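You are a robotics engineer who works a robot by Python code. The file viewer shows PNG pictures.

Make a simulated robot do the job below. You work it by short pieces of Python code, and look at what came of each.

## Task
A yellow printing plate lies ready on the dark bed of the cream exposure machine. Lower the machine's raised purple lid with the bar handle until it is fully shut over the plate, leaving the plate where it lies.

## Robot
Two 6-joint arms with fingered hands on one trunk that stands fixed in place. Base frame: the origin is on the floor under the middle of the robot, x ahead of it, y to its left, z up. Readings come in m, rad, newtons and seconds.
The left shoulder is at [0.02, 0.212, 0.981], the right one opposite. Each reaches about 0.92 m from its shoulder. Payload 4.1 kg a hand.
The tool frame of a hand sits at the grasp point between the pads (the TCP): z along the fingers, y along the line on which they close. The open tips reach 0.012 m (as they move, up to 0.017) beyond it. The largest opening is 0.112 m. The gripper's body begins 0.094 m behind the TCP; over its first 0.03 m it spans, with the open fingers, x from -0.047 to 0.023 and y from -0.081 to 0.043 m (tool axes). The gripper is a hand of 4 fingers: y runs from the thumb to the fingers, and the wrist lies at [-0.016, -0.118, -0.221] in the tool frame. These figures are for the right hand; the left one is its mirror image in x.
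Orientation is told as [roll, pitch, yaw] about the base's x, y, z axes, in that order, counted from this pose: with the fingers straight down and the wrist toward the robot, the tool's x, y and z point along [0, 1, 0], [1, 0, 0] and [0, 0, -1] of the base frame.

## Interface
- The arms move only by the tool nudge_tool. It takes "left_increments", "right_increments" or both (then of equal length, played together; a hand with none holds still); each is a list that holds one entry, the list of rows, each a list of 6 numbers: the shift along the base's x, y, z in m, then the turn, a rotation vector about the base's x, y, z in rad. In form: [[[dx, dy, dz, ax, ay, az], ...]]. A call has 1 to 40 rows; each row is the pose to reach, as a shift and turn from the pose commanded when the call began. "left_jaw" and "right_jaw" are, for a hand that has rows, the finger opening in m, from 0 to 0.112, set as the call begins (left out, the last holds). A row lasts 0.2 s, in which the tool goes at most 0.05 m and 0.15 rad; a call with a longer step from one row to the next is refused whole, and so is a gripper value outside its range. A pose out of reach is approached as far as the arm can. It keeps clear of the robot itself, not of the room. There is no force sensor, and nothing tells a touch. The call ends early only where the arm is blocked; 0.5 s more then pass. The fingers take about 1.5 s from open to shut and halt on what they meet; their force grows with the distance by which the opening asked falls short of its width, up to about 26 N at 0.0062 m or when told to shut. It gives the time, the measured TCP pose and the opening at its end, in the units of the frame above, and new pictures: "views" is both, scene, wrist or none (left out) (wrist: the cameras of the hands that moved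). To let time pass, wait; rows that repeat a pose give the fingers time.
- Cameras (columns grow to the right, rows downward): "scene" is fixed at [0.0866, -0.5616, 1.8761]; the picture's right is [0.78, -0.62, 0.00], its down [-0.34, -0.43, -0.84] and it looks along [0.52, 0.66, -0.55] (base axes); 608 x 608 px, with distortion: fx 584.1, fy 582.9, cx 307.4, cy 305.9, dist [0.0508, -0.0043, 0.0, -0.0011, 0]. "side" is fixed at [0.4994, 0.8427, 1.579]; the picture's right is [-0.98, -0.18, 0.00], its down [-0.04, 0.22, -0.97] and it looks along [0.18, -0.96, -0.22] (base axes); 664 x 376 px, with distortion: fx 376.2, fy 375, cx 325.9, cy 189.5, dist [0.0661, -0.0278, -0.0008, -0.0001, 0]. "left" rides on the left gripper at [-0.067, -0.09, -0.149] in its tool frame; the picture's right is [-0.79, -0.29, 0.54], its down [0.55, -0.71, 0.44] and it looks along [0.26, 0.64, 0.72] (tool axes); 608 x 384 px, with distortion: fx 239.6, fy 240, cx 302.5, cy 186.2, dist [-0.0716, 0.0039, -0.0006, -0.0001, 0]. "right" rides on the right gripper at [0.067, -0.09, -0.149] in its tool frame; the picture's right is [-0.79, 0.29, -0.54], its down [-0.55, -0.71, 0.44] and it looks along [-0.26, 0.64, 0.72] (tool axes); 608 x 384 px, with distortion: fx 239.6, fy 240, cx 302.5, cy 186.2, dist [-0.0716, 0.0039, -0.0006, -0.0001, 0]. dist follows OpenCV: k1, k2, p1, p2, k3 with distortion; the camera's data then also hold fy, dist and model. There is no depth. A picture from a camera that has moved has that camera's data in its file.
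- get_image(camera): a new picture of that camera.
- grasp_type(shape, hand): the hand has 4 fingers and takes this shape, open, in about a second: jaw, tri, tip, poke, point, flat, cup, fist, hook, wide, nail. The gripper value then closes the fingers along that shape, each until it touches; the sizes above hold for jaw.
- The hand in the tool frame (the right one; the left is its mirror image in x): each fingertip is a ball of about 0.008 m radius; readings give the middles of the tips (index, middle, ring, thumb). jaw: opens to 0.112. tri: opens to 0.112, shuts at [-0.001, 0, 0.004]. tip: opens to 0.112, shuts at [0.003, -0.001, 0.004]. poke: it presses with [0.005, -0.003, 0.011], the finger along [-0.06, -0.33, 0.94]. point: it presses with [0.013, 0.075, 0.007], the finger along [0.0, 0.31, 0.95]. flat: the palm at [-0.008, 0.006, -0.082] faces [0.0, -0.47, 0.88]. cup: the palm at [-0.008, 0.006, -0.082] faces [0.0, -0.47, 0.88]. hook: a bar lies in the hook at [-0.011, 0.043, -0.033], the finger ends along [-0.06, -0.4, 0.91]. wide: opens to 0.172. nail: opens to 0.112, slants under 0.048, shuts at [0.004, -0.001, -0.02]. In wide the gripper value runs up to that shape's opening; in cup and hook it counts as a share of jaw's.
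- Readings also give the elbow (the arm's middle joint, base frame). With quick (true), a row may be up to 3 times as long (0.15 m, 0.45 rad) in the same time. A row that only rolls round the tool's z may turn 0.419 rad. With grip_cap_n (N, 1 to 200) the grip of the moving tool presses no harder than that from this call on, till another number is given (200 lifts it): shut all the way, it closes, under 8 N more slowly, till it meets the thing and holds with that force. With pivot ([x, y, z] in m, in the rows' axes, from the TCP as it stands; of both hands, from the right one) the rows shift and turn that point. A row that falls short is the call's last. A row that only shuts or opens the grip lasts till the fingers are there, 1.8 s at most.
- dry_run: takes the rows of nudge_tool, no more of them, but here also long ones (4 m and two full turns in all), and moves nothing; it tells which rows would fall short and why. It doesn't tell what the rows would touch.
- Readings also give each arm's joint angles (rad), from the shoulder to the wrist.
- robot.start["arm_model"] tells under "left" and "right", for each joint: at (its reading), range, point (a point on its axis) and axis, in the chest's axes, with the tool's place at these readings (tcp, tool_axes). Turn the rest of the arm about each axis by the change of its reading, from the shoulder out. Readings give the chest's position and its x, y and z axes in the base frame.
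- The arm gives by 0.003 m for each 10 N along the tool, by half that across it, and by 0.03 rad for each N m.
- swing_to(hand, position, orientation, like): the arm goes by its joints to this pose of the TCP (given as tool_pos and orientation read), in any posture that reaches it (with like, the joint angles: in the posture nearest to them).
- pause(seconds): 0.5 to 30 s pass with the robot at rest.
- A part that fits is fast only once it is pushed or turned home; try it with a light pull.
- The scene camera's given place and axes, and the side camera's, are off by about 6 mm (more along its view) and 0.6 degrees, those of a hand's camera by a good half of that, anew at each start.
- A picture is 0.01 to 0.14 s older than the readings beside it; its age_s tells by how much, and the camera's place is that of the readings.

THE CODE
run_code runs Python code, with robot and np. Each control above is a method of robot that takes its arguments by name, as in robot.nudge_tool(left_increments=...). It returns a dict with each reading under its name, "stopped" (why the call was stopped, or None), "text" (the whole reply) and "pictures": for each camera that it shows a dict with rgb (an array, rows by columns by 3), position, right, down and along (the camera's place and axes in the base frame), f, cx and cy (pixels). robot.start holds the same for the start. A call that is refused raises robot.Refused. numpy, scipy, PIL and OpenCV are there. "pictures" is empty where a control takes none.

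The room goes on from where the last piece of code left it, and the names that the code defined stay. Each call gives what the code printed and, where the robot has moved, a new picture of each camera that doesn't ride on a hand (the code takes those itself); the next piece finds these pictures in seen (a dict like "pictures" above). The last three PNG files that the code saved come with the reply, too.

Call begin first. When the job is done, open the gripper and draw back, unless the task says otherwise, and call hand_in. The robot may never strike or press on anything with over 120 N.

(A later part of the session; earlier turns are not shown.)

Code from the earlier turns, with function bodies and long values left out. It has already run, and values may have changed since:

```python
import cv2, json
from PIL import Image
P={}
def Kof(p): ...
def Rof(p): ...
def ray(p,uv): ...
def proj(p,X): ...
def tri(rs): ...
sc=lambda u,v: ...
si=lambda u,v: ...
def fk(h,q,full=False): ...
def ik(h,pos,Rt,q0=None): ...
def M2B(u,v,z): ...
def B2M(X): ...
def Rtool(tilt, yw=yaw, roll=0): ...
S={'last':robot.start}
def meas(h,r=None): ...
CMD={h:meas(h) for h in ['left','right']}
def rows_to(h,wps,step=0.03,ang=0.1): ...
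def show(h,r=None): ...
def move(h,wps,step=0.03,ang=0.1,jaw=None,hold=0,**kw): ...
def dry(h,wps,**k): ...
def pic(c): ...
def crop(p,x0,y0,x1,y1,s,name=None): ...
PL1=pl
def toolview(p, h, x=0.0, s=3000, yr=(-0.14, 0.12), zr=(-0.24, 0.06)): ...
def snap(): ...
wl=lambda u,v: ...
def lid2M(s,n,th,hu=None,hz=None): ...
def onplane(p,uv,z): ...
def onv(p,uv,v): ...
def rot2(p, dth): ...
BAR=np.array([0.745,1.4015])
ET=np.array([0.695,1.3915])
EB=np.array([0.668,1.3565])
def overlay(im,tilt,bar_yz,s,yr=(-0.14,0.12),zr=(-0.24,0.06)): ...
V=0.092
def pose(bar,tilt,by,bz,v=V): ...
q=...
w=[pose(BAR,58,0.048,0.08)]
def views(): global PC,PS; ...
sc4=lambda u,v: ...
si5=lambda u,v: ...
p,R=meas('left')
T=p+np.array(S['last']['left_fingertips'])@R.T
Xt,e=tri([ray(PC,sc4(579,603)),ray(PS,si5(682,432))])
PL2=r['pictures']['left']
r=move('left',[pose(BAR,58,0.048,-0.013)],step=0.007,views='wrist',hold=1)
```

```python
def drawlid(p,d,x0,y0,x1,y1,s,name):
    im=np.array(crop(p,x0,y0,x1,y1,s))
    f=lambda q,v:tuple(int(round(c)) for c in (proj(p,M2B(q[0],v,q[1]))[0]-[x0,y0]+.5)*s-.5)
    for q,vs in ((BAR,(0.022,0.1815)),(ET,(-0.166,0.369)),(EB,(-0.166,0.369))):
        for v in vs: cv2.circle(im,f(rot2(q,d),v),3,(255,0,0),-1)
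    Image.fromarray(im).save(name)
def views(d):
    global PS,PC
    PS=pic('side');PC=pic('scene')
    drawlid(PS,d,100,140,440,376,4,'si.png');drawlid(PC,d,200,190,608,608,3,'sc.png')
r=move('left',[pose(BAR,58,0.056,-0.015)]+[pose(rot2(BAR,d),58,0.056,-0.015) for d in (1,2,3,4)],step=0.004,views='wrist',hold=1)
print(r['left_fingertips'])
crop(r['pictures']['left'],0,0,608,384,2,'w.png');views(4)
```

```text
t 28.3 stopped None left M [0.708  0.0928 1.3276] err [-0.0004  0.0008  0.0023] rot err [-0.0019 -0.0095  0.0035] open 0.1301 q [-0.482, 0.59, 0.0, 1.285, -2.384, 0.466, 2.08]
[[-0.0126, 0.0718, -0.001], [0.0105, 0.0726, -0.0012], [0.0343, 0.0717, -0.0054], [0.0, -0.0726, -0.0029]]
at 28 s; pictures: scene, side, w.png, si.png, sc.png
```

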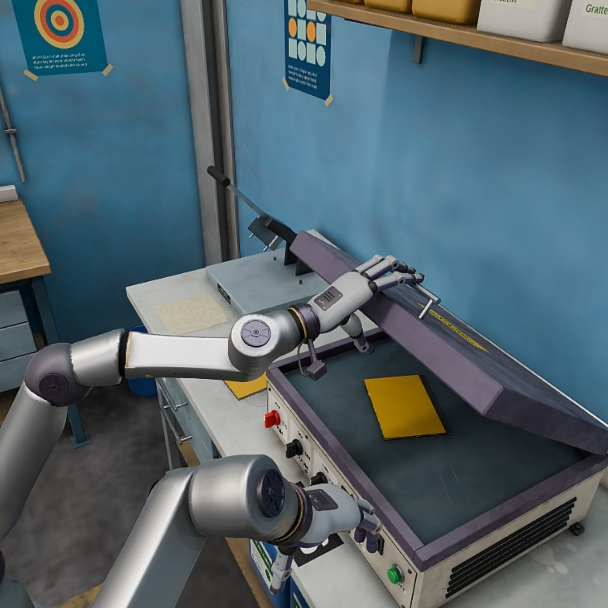

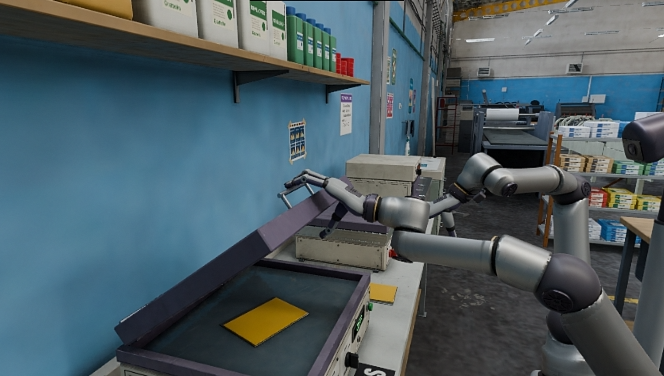

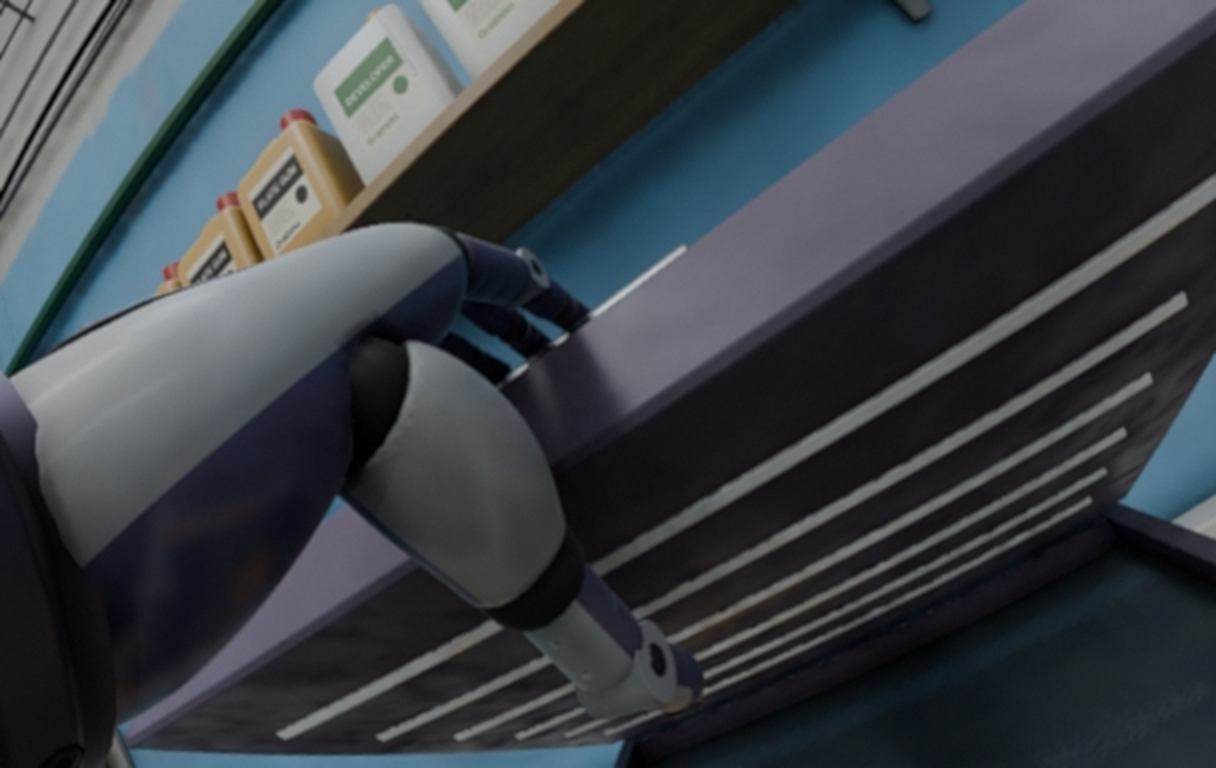

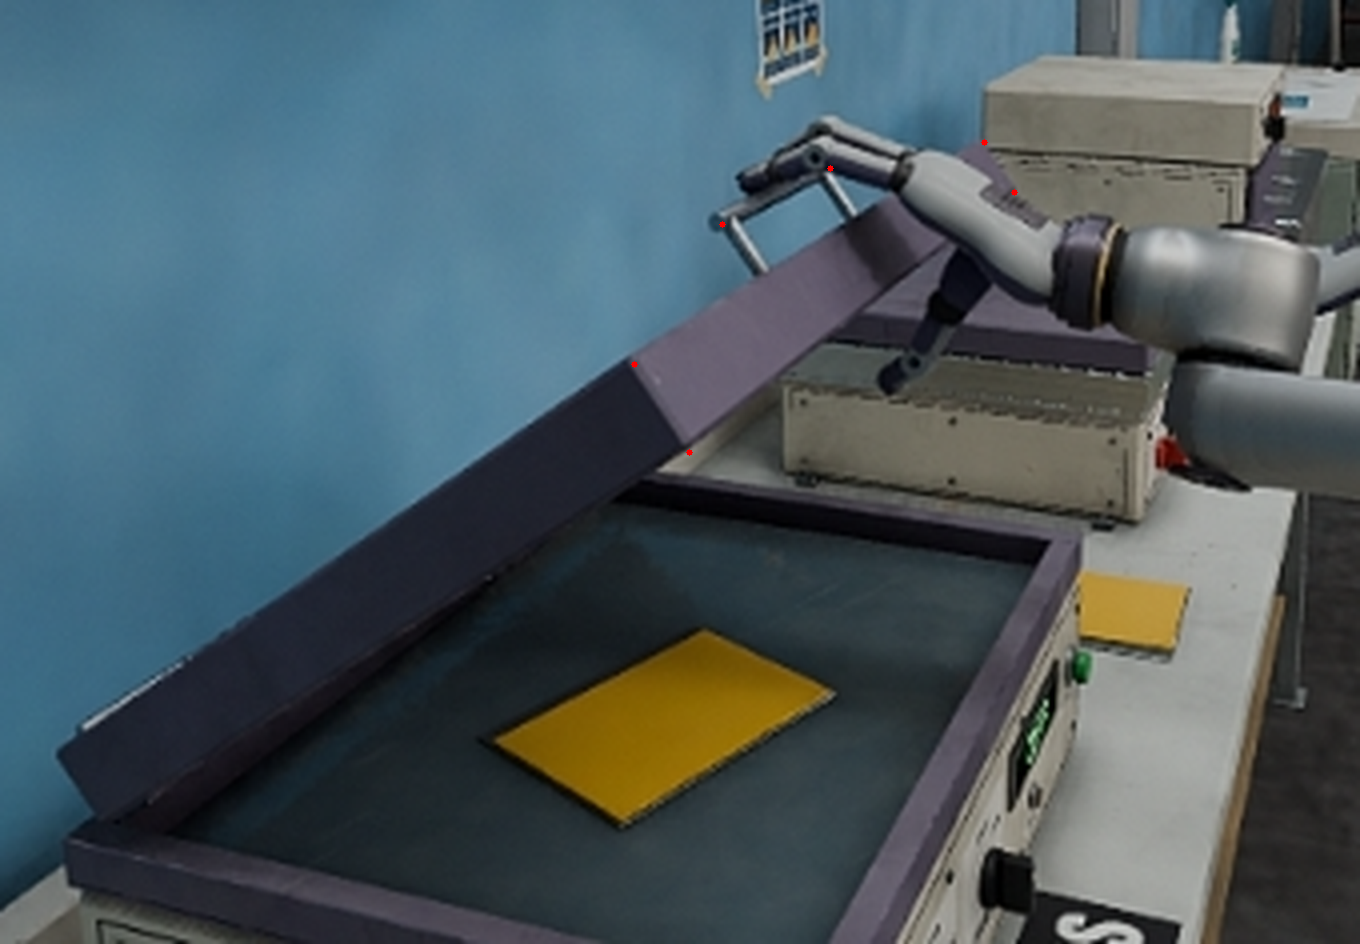

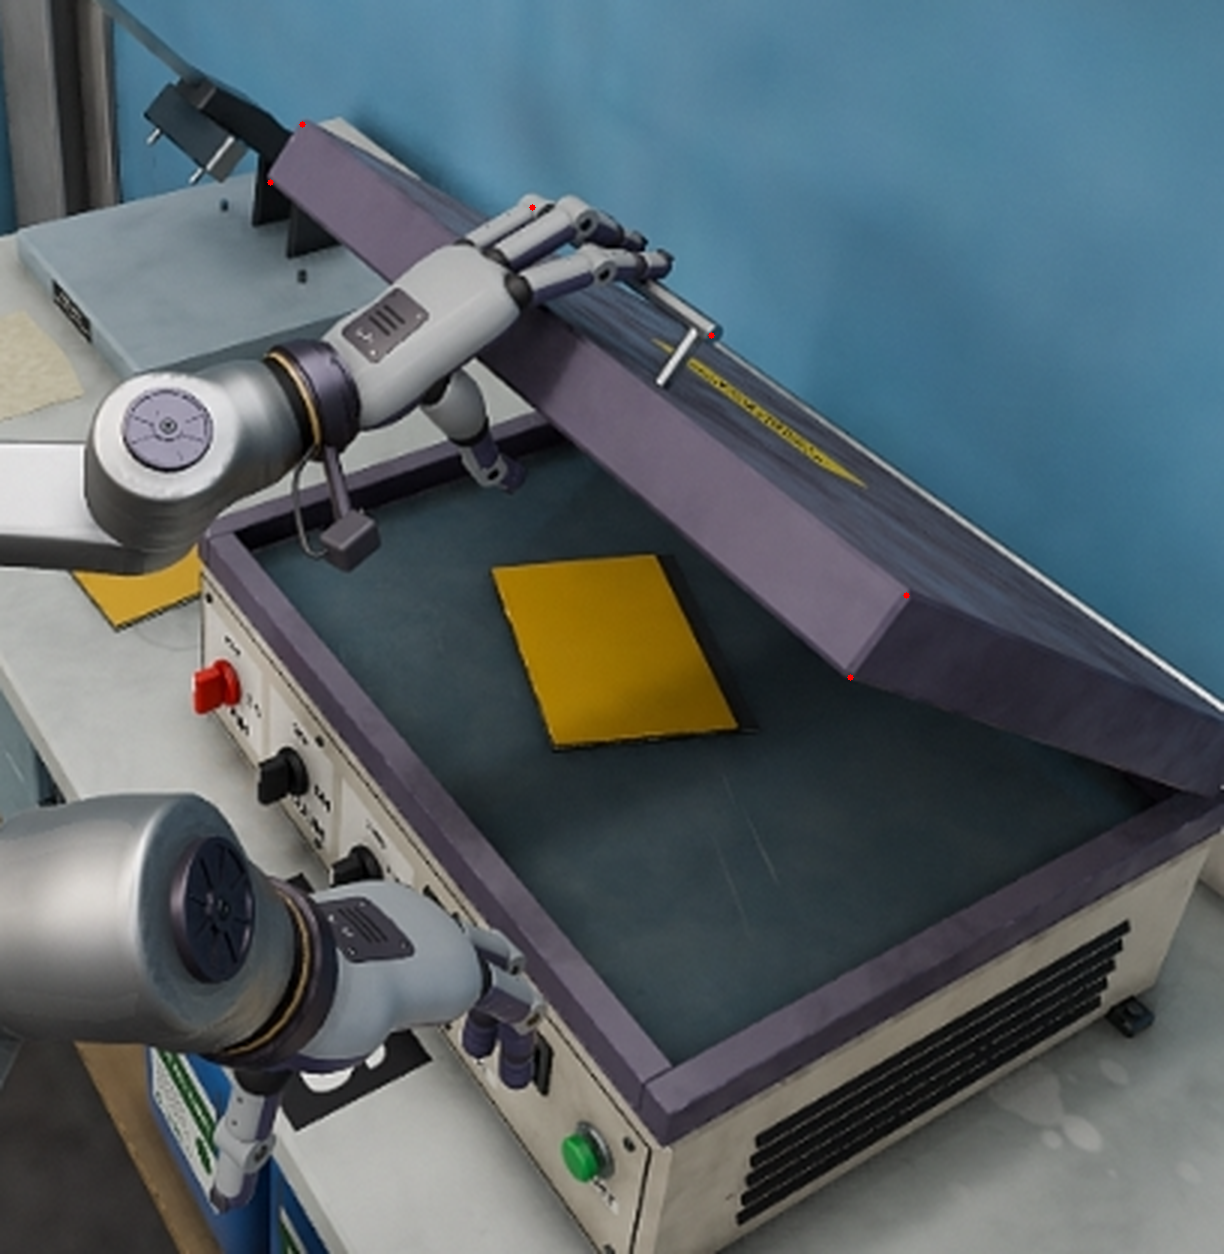

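```python
r=move('left',[pose(rot2(BAR,d),58,0.056,-0.015) for d in range(5,17)],step=0.008,hold=1)
print(r['left_fingertips'])
A=pic('side')
r=move('left',[pose(rot2(BAR,16),58,0.046,-0.015)],step=0.004,hold=8,views='wrist')
print(r['left_fingertips'])
views(16)
Image.fromarray(np.vstack([np.array(crop(A,200,160,420,290,5)),np.array(crop(PS,200,160,420,290,5))])).save('a.png')
```

```text
t 31.4 stopped None left M [0.6592 0.0935 1.2581] err [0.0004 0.0014 0.0024] rot err [-0.0033 -0.0114  0.0018] open 0.1301 q [-0.449, 0.464, 0.0, 1.682, -2.684, 0.674, 2.416]
[[-0.0134, 0.071, -0.0008], [0.0105, 0.0726, -0.0012], [0.0349, 0.0729, -0.0054], [0.0, -0.0726, -0.0029]]
t 33.6 stopped None left M [0.6625 0.093  1.2644] err [-0.0017  0.0012  0.0002] rot err [-0.0014 -0.0056  0.0045] open 0.1307 q [-0.454, 0.475, 0.0, 1.644, -2.653, 0.646, 2.381]
[[-0.0134, 0.072, -0.0019], [0.0105, 0.0726, -0.0012], [0.0349, 0.0729, -0.0054], [0.0, -0.0726, -0.0029]]
at 34 s; pictures: scene, side, si.png, sc.png, a.png
```

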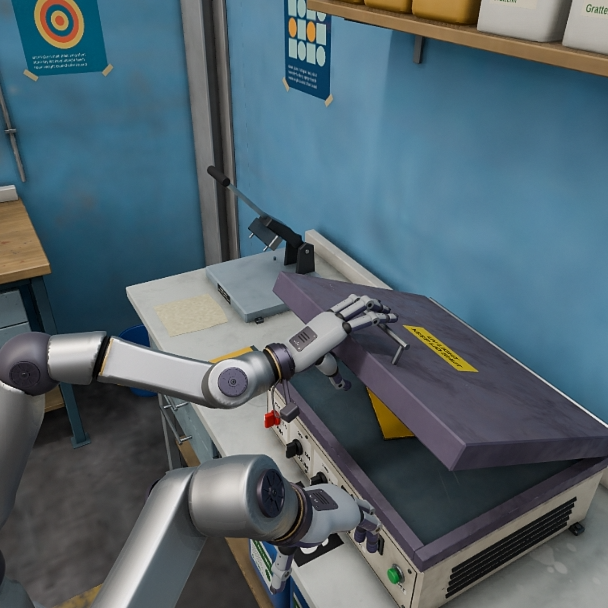

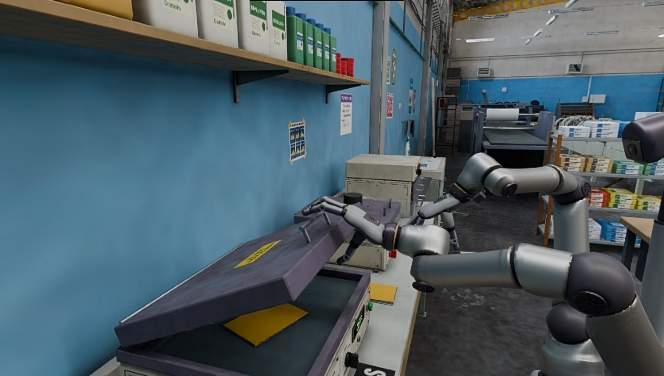

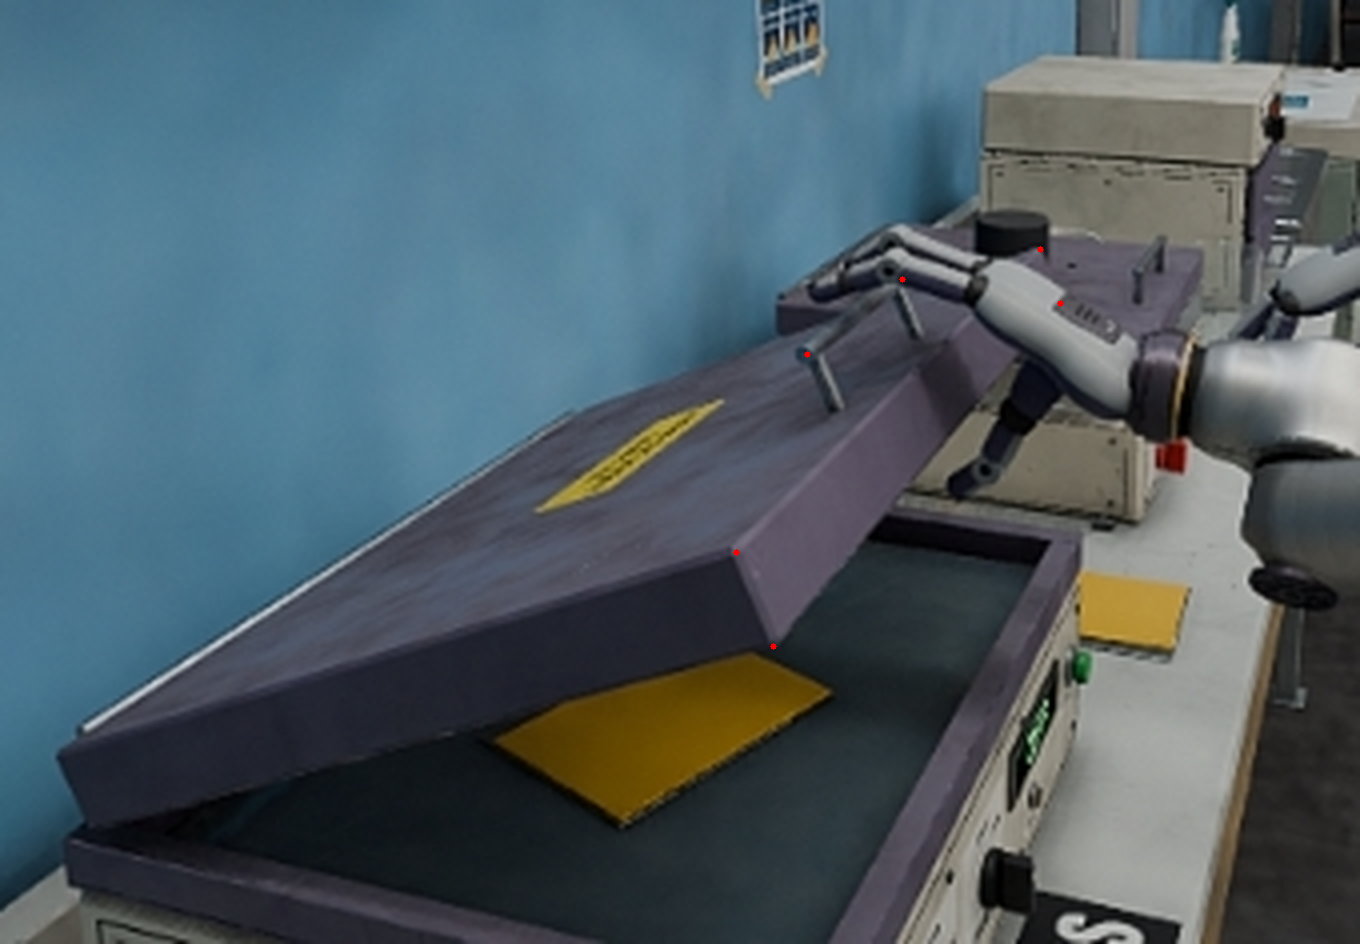

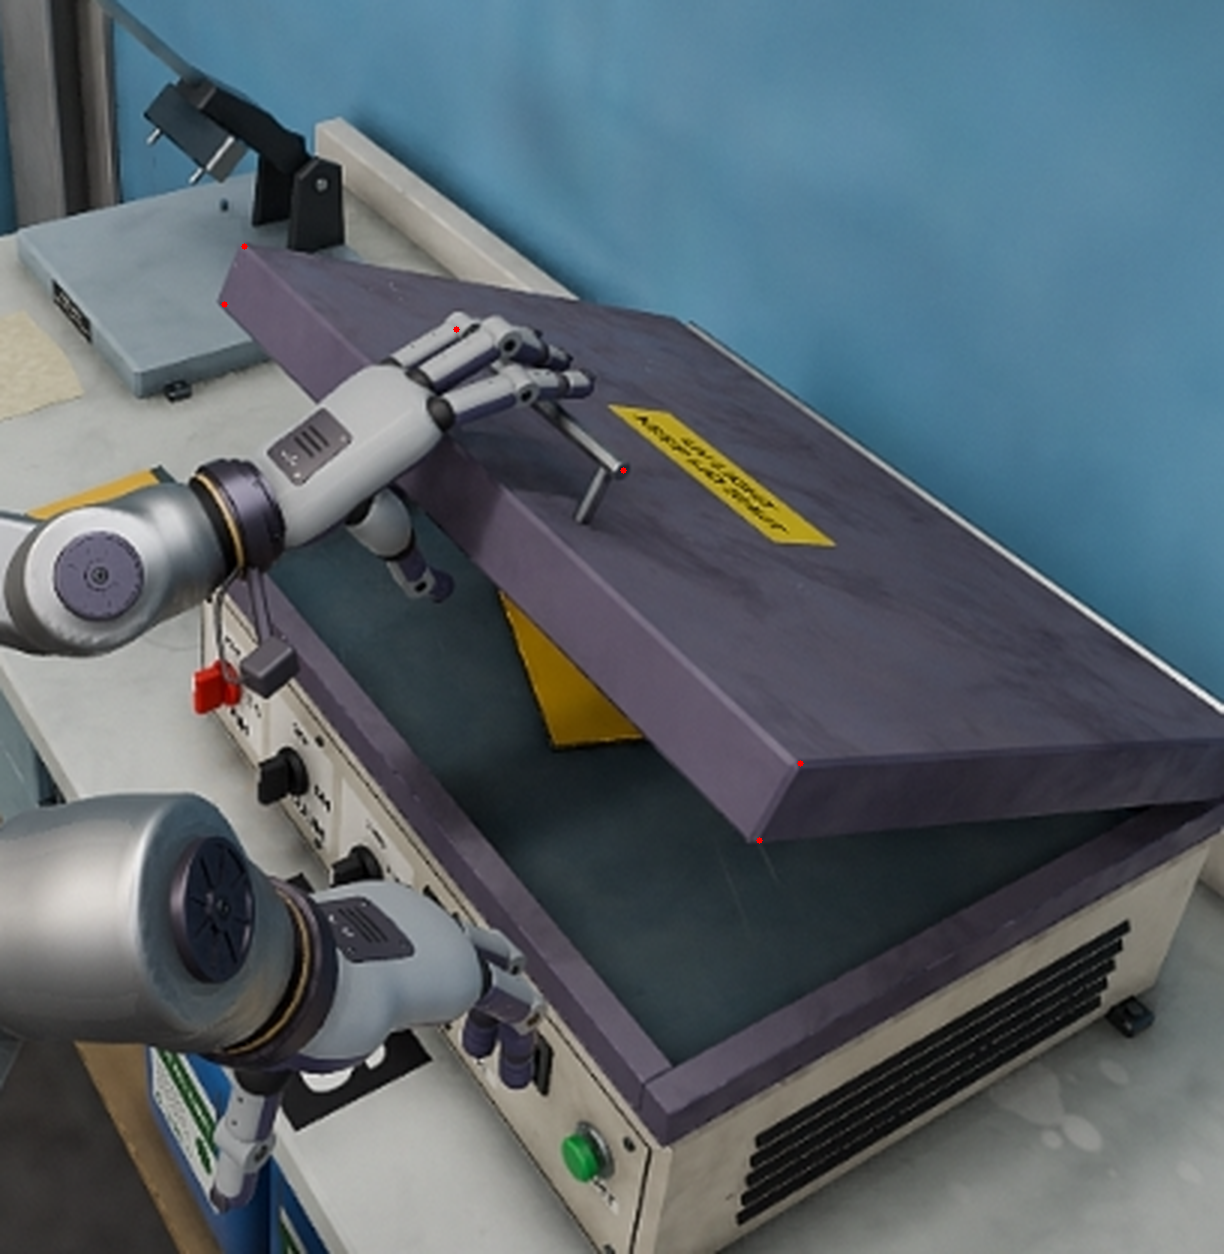

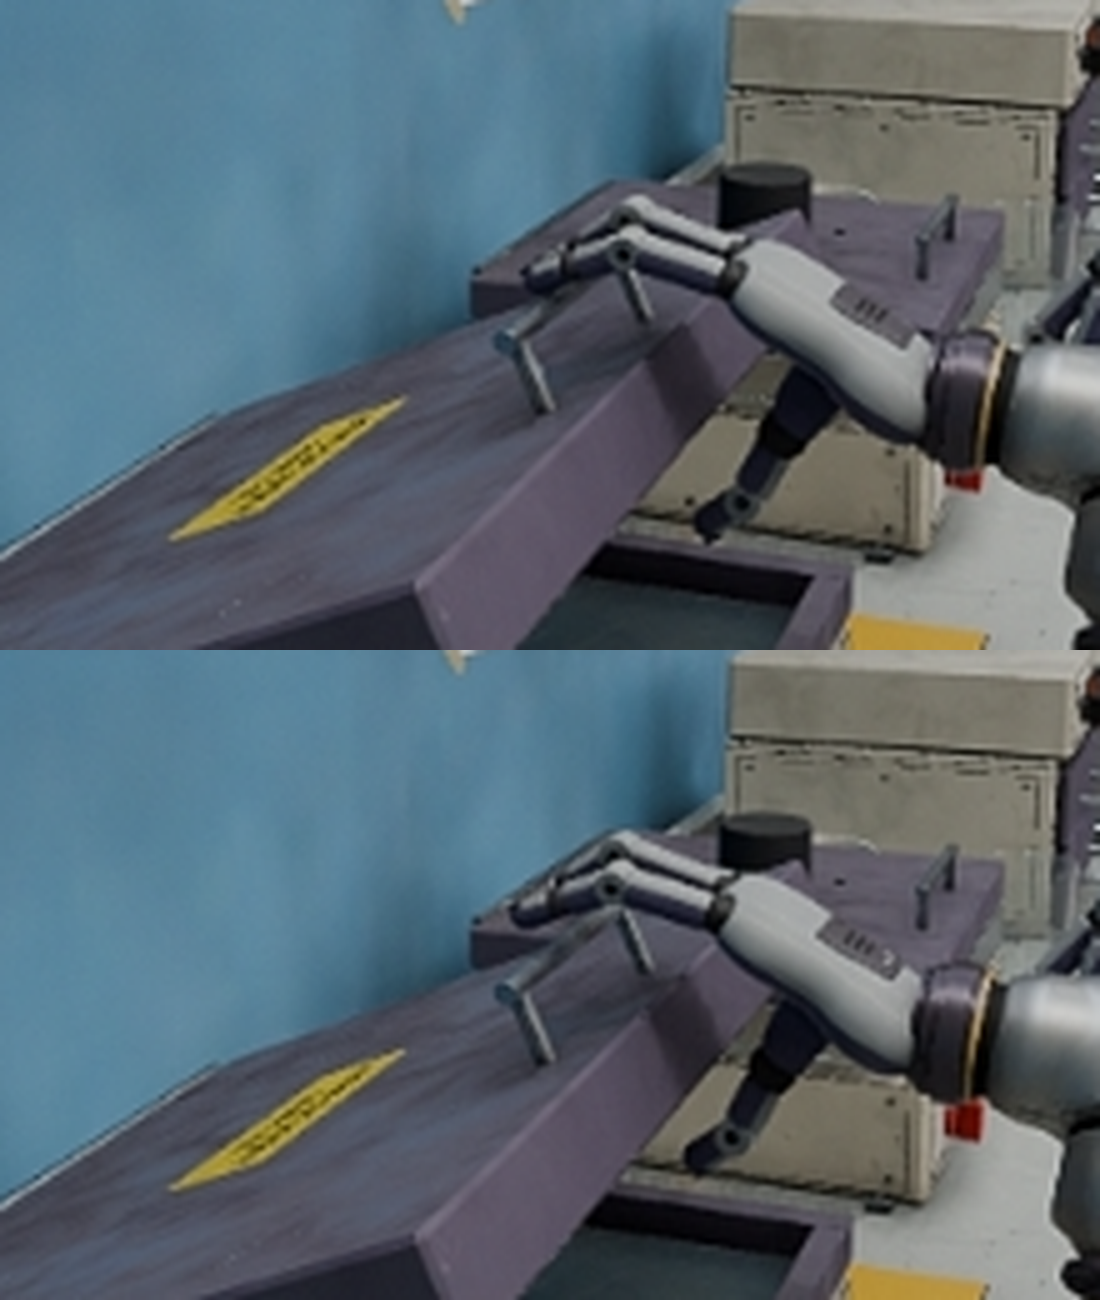

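```python
r=move('left',[pose(rot2(BAR,16),58,0.056,-0.015)]+[pose(rot2(BAR,d),58,0.056,-0.015) for d in range(17,22)],step=0.008,hold=1)
B21=rot2(BAR,21)
r=move('left',[pose(B21,58,0.044,-0.015),pose(B21,58,0.040,0.05)],step=0.01,hold=1,views='wrist')
crop(r['pictures']['left'],0,0,608,384,2,'w.png');views(21)
q=r['left_joint angles']
for b,t,by,bz in [(B21,50,-0.01,0.08),(B21,38,0,0.07),(B21,38,0,0)]+[(rot2(BAR,d),38+(d-21)*0.4,0,0) for d in (25,30,35,40,41)]:
    q,e=ik('left',*pose(b,t,by,bz),q);print(q,round(e,4),B2M(fk('left',q,True)[2][4]))
```

```text
t 35.4 stopped None left M [0.6415 0.0939 1.2265] err [-0.0012  0.0022  0.0026] rot err [-0.0004 -0.0098  0.0051] open 0.1303 q [-0.433, 0.447, 0.0, 1.812, -2.758, 0.768, 2.501]
t 37.5 stopped None left M [0.5955 0.0934 1.2722] err [-0.0006  0.0015  0.0003] rot err [-0.0016 -0.0035  0.0007] open 0.1301 q [-0.513, 0.312, 0.0, 1.878, -2.611, 0.733, 2.37]
[-0.6338  0.3394  0.      1.5834 -1.9696  0.5575  1.7399] 0.0 [0.1954 0.2186 1.3541]
[-0.7193  0.4554  0.      1.2634 -1.2797  0.6705  1.0711] 0.0 [0.214  0.1826 1.367 ]
[-0.6222  0.5235  0.      1.3384 -1.4762  0.5494  1.2844] 0.0 [0.2504 0.1864 1.338 ]
[-0.5777  0.4677  0.      1.5312 -1.7855  0.5121  1.6079] 0.0 [0.2414 0.2043 1.3294]
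[-0.5232  0.4327  0.      1.6986 -2.1286  0.5249  1.953 ] 0.0 [0.2365 0.2206 1.3169]
[-0.4757  0.4268  0.      1.8205 -2.3983  0.5869  2.2187] 0.0 [0.2375 0.2305 1.3029]
[-0.4342  0.4461  0.      1.9161 -2.5967  0.6843  2.4114] 0.0 [0.2441 0.2356 1.2864]
[-0.4263  0.4528  0.      1.9327 -2.6292  0.7069  2.4426] 0.0 [0.246  0.2361 1.2827]
at 38 s; pictures: scene, side, w.png, si.png, sc.png
```

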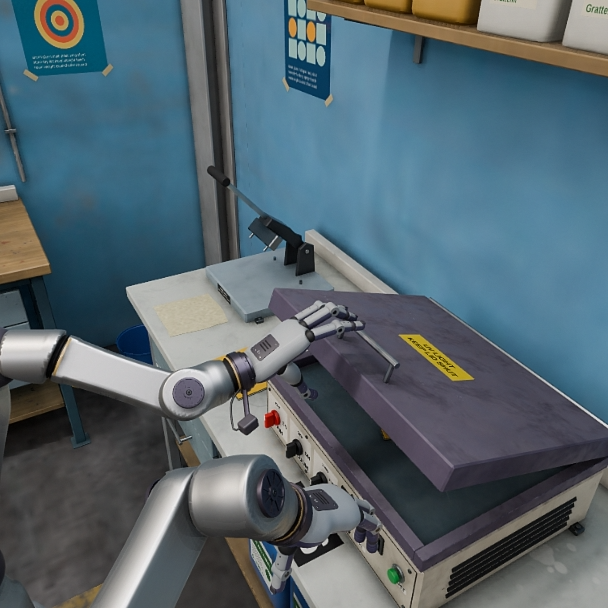

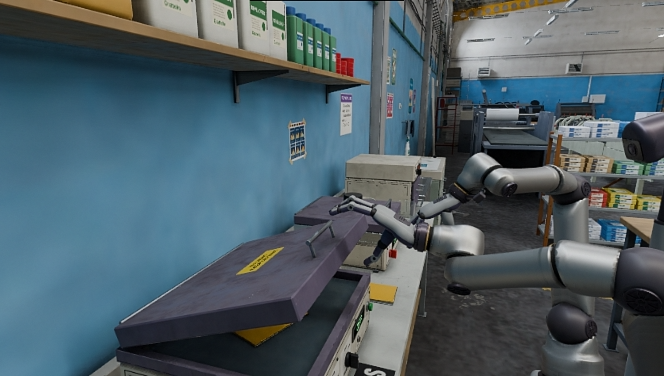

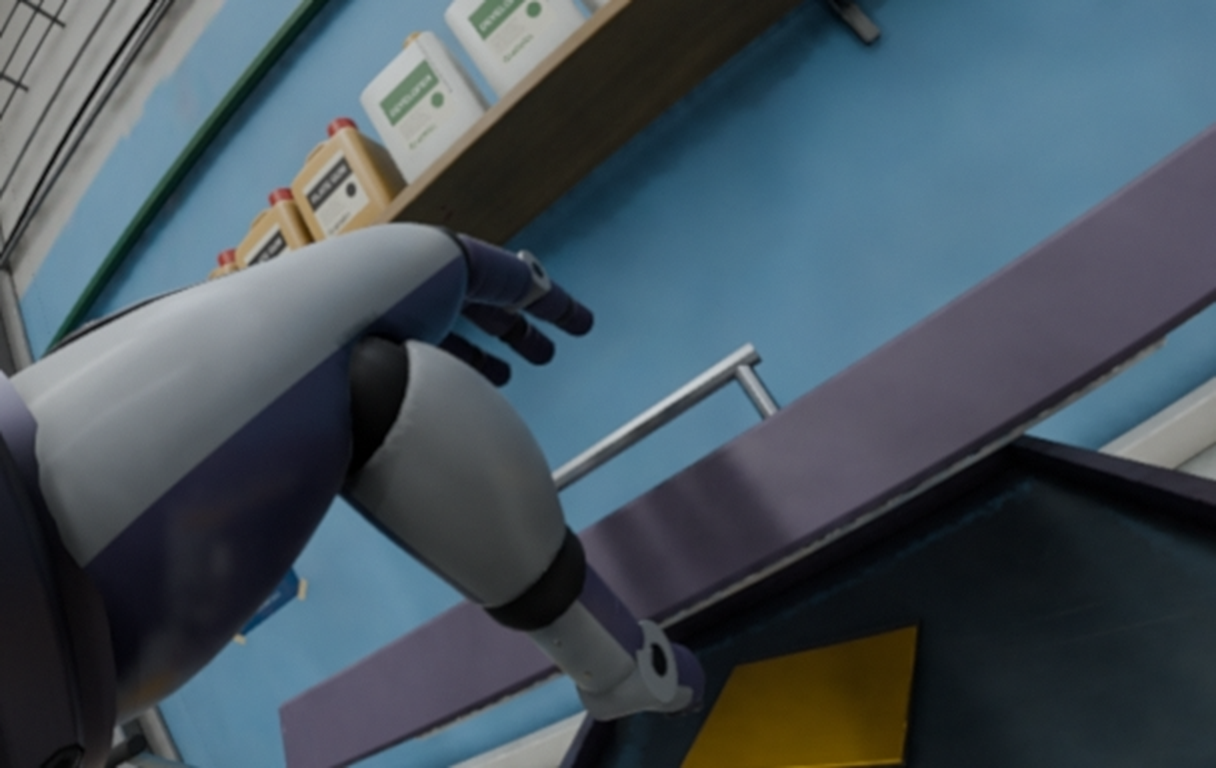

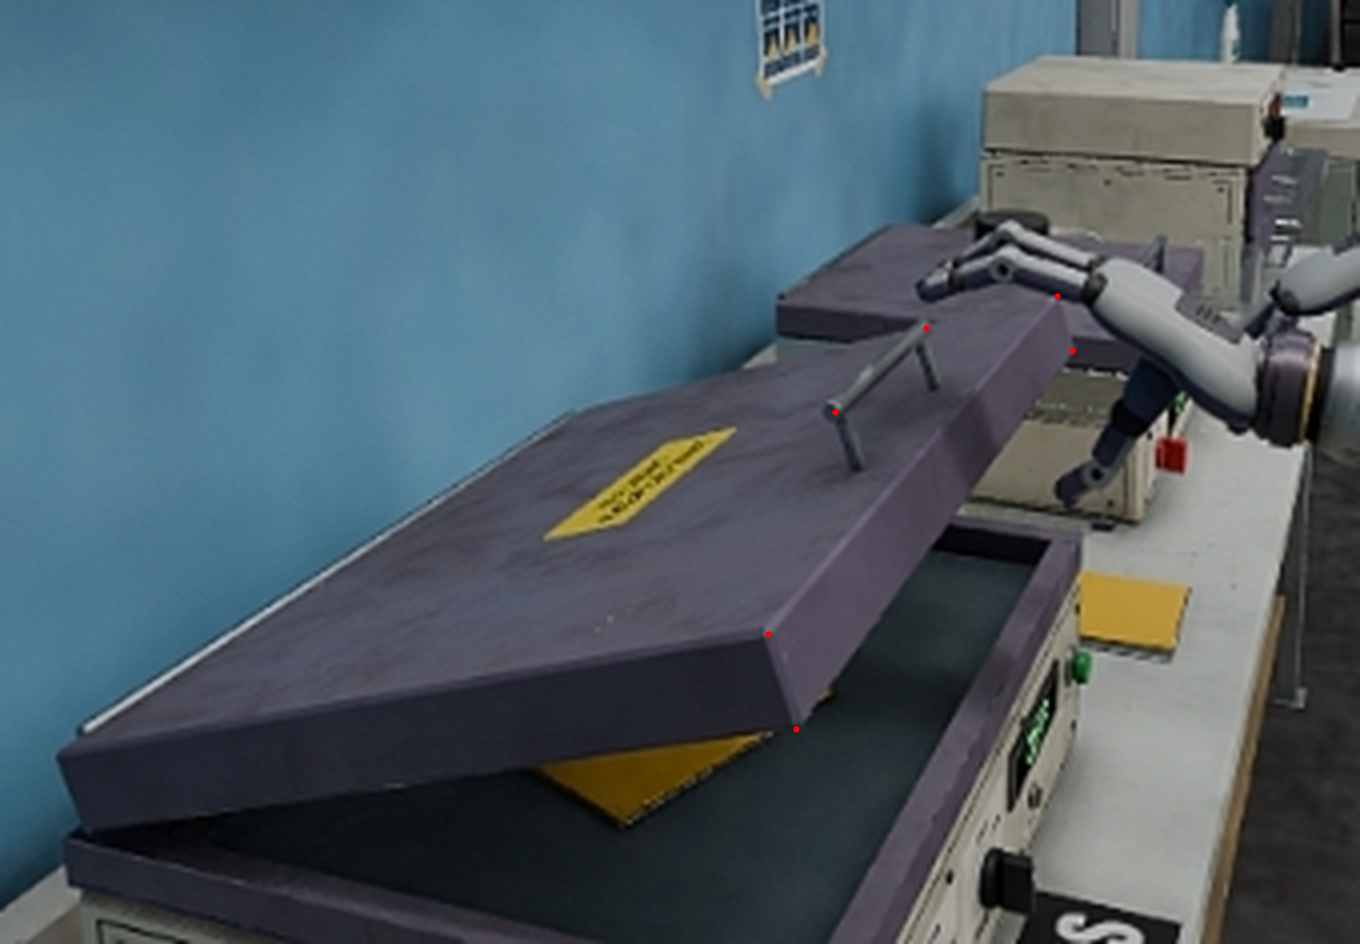

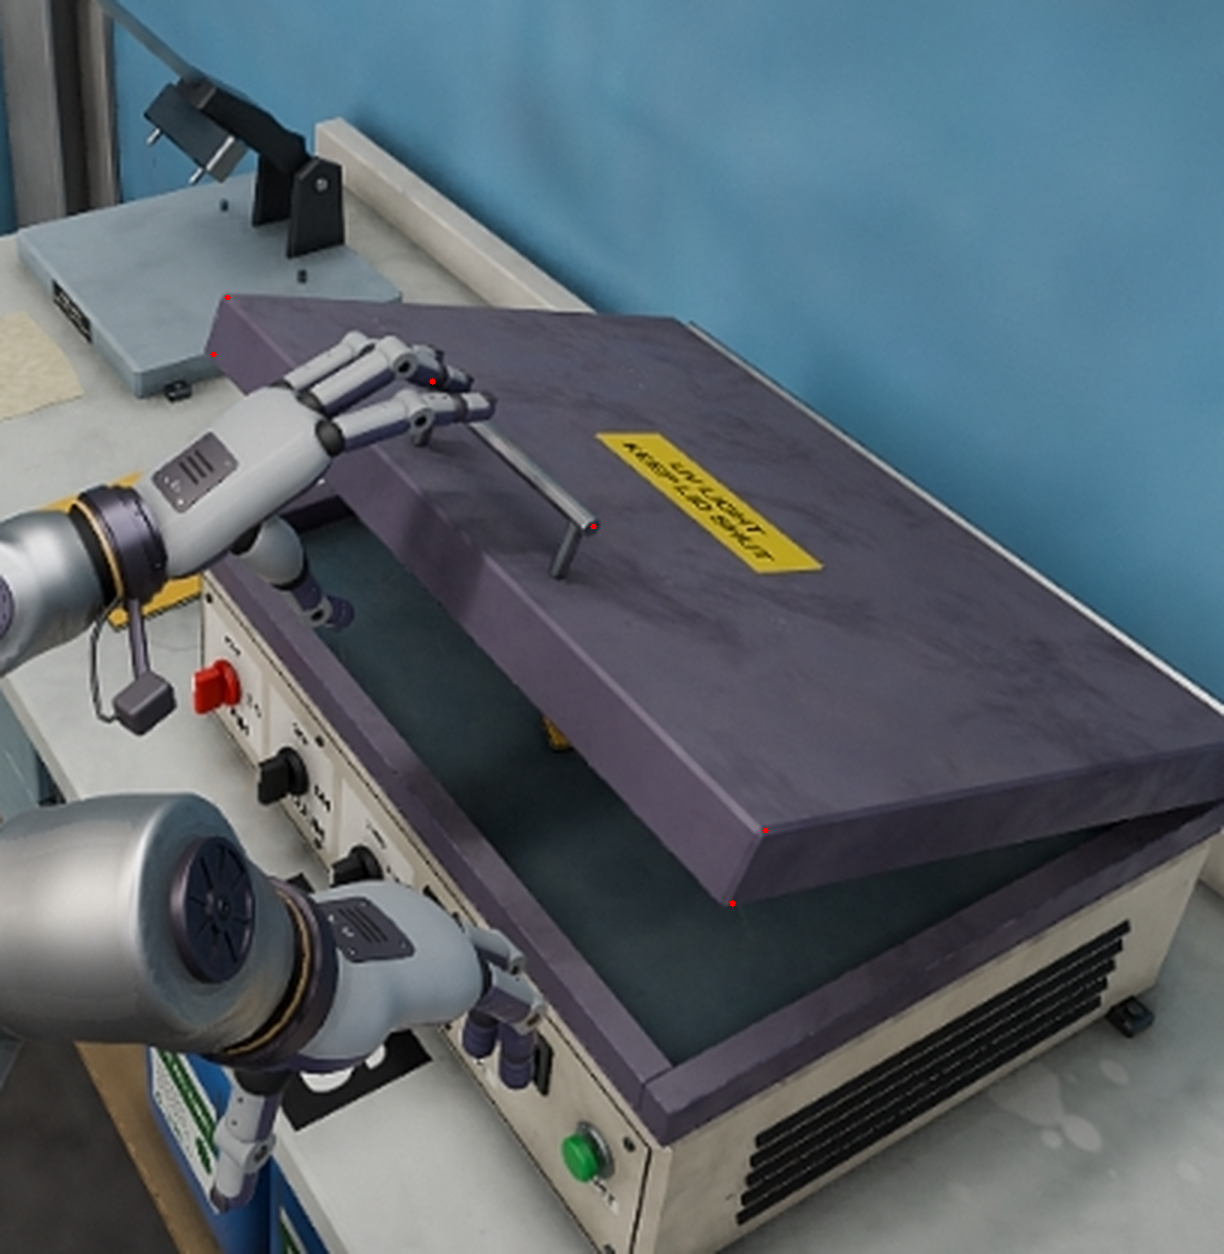

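```python
V=0.095
r=move('left',[pose(B21,58,0.035,0.08,V),pose(B21,50,-0.01,0.09,V),pose(B21,38,0,0.08,V)],step=0.015,ang=0.06)
S['last']=robot.grasp_type(shape='jaw',hand='left')
r=move('left',[CMD['left']],jaw=0.04,hold=5)
r=move('left',[pose(B21,38,0,0.03,V)],step=0.01,hold=1,views='wrist')
print(r['left_fingertips'])
PW=r['pictures']['left']
drawlid(PW,21,0,0,608,384,2,'w.png');views(21)
```

```text
t 40.2 stopped None left M [0.6094 0.0952 1.3425] err [-0.0012  0.0004  0.0001] rot err [-0.0004 -0.0027 -0.0016] open 0.1301 q [-0.726, 0.438, 0.0, 1.26, -1.258, 0.681, 1.045]
t 43.6 stopped None left M [0.6094 0.0956 1.3427] err [-0.0012  0.0008  0.0003] rot err [ 0.0004 -0.0029  0.001 ] open 0.04 q [-0.726, 0.438, 0.0, 1.262, -1.264, 0.681, 1.049]
t 45.2 stopped None left M [0.6397 0.0958 1.3029] err [-0.0017  0.0011 -0.0001] rot err [-0.0012 -0.0026 -0.0003] open 0.04 q [-0.656, 0.48, 0.0, 1.33, -1.398, 0.588, 1.201]
[[-0.0085, 0.0269, 0.0042], [0.0113, 0.0278, 0.0042], [0.0303, 0.0298, -0.0004], [0.0006, -0.0288, 0.0031]]
at 45 s; pictures: scene, side, w.png, si.png, sc.png
```

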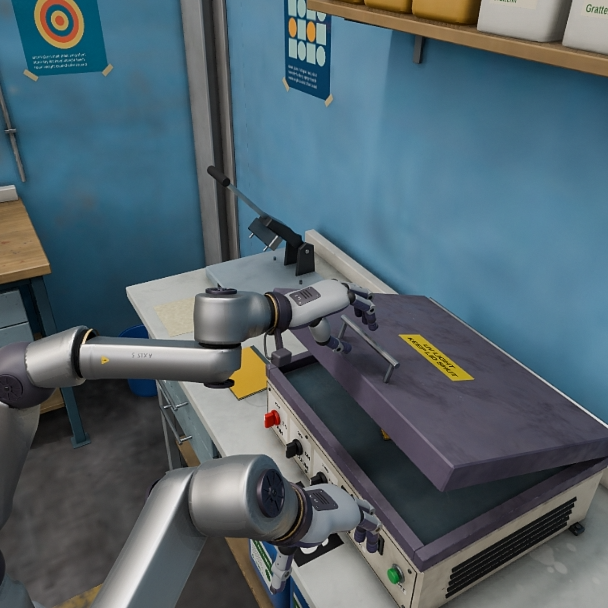

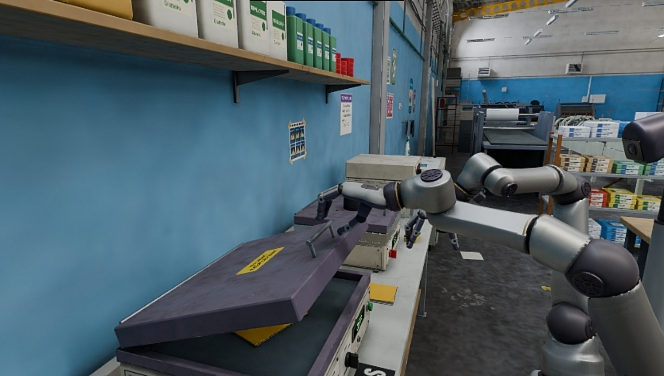

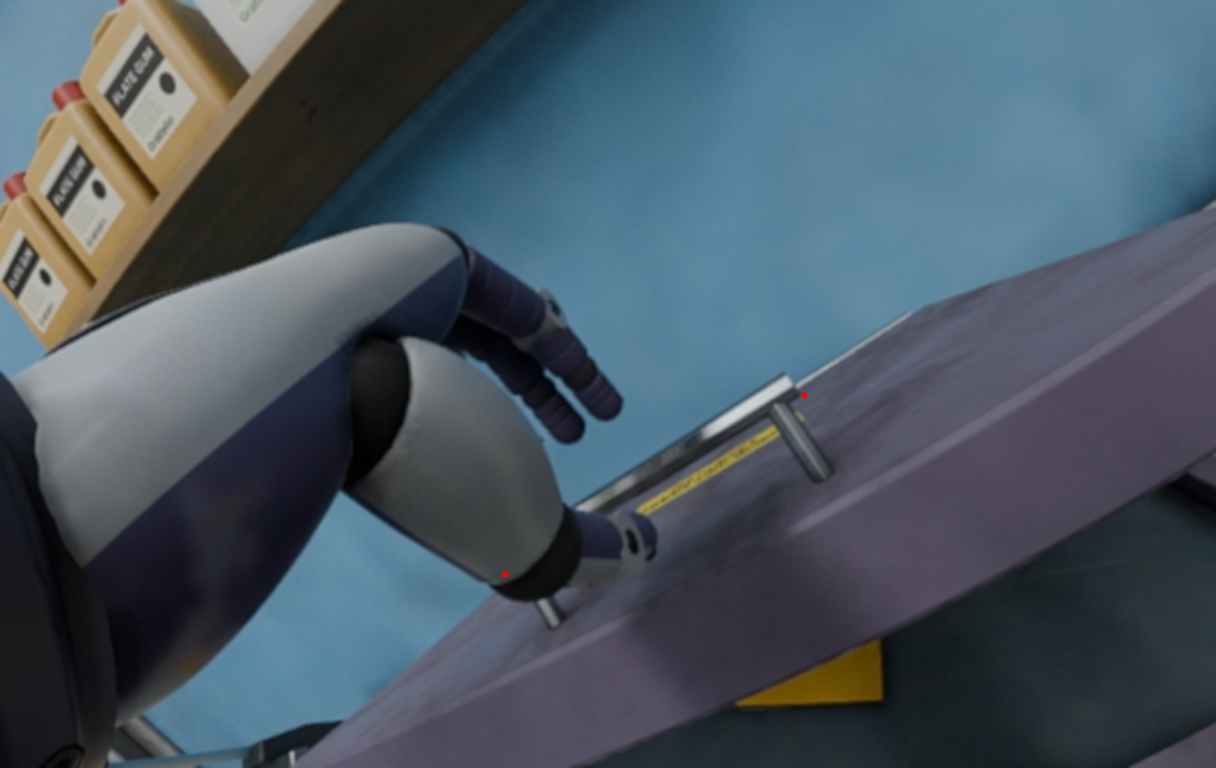

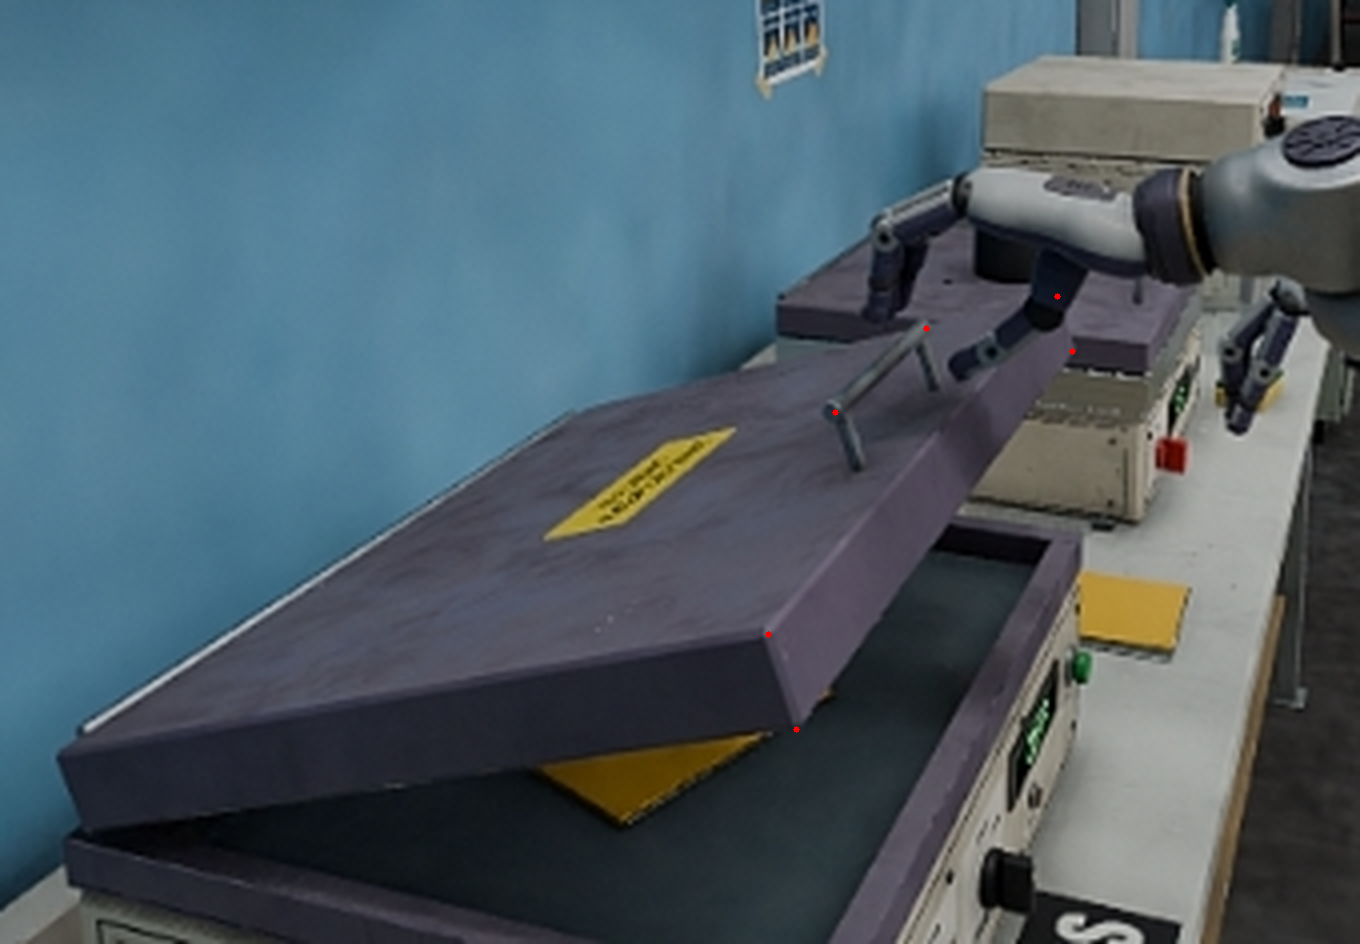

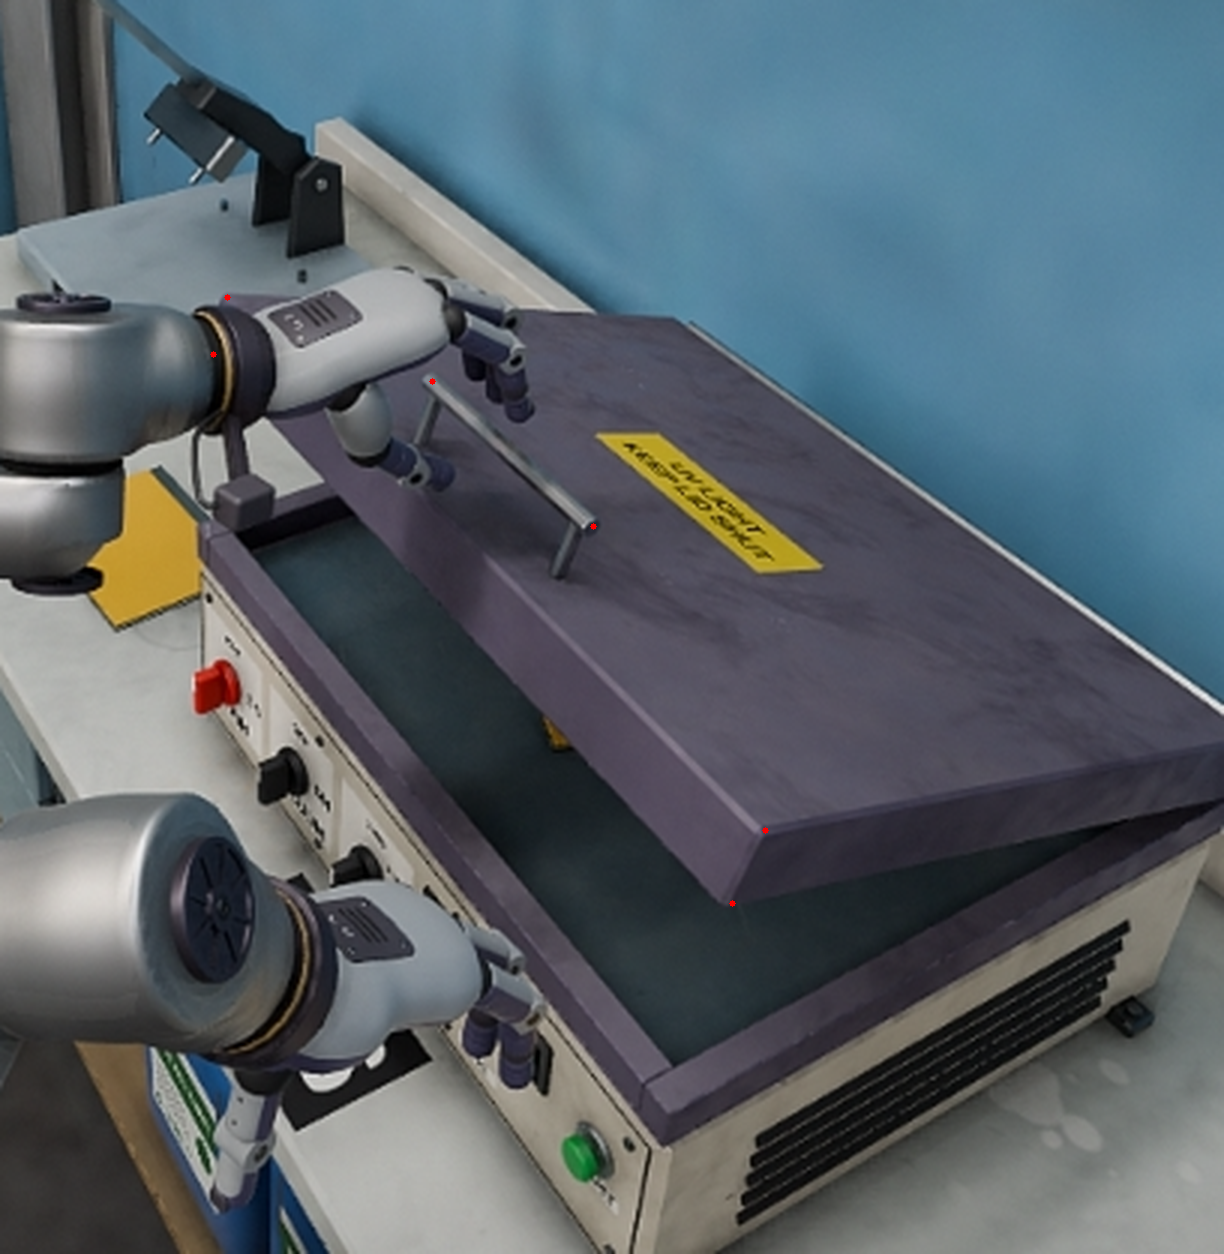

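```python
OFF=np.array([0.0015,0.002])
r=move('left',[pose(B21+OFF,38,0,-0.003,V)],step=0.007,hold=1,jaw=0.034)
r=move('left',[CMD['left']],jaw=0.0,hold=5,grip_cap_n=16,views='wrist')
print(r['left_fingertips'])
drawlid(r['pictures']['left'],21,0,0,608,384,2,'w.png');views(21)
```

```text
t 46.6 stopped None left M [0.6619 0.0957 1.2794] err [-0.0013  0.0009  0.0004] rot err [ 0.0004 -0.0029  0.001 ] open 0.0348 q [-0.613, 0.524, 0.0, 1.337, -1.482, 0.539, 1.285]
t 49.8 stopped None left M [0.6614 0.0956 1.2796] err [-0.0018  0.0009  0.0006] rot err [-0.0012 -0.0026 -0.0003] open 0.0087 q [-0.613, 0.522, 0.0, 1.34, -1.484, 0.539, 1.286]
[[-0.0067, 0.0153, 0.0061], [0.0109, 0.0156, 0.0031], [0.0292, 0.0136, -0.0013], [-0.0003, -0.0068, 0.0024]]
at 50 s; pictures: scene, side, w.png, si.png, sc.png
```

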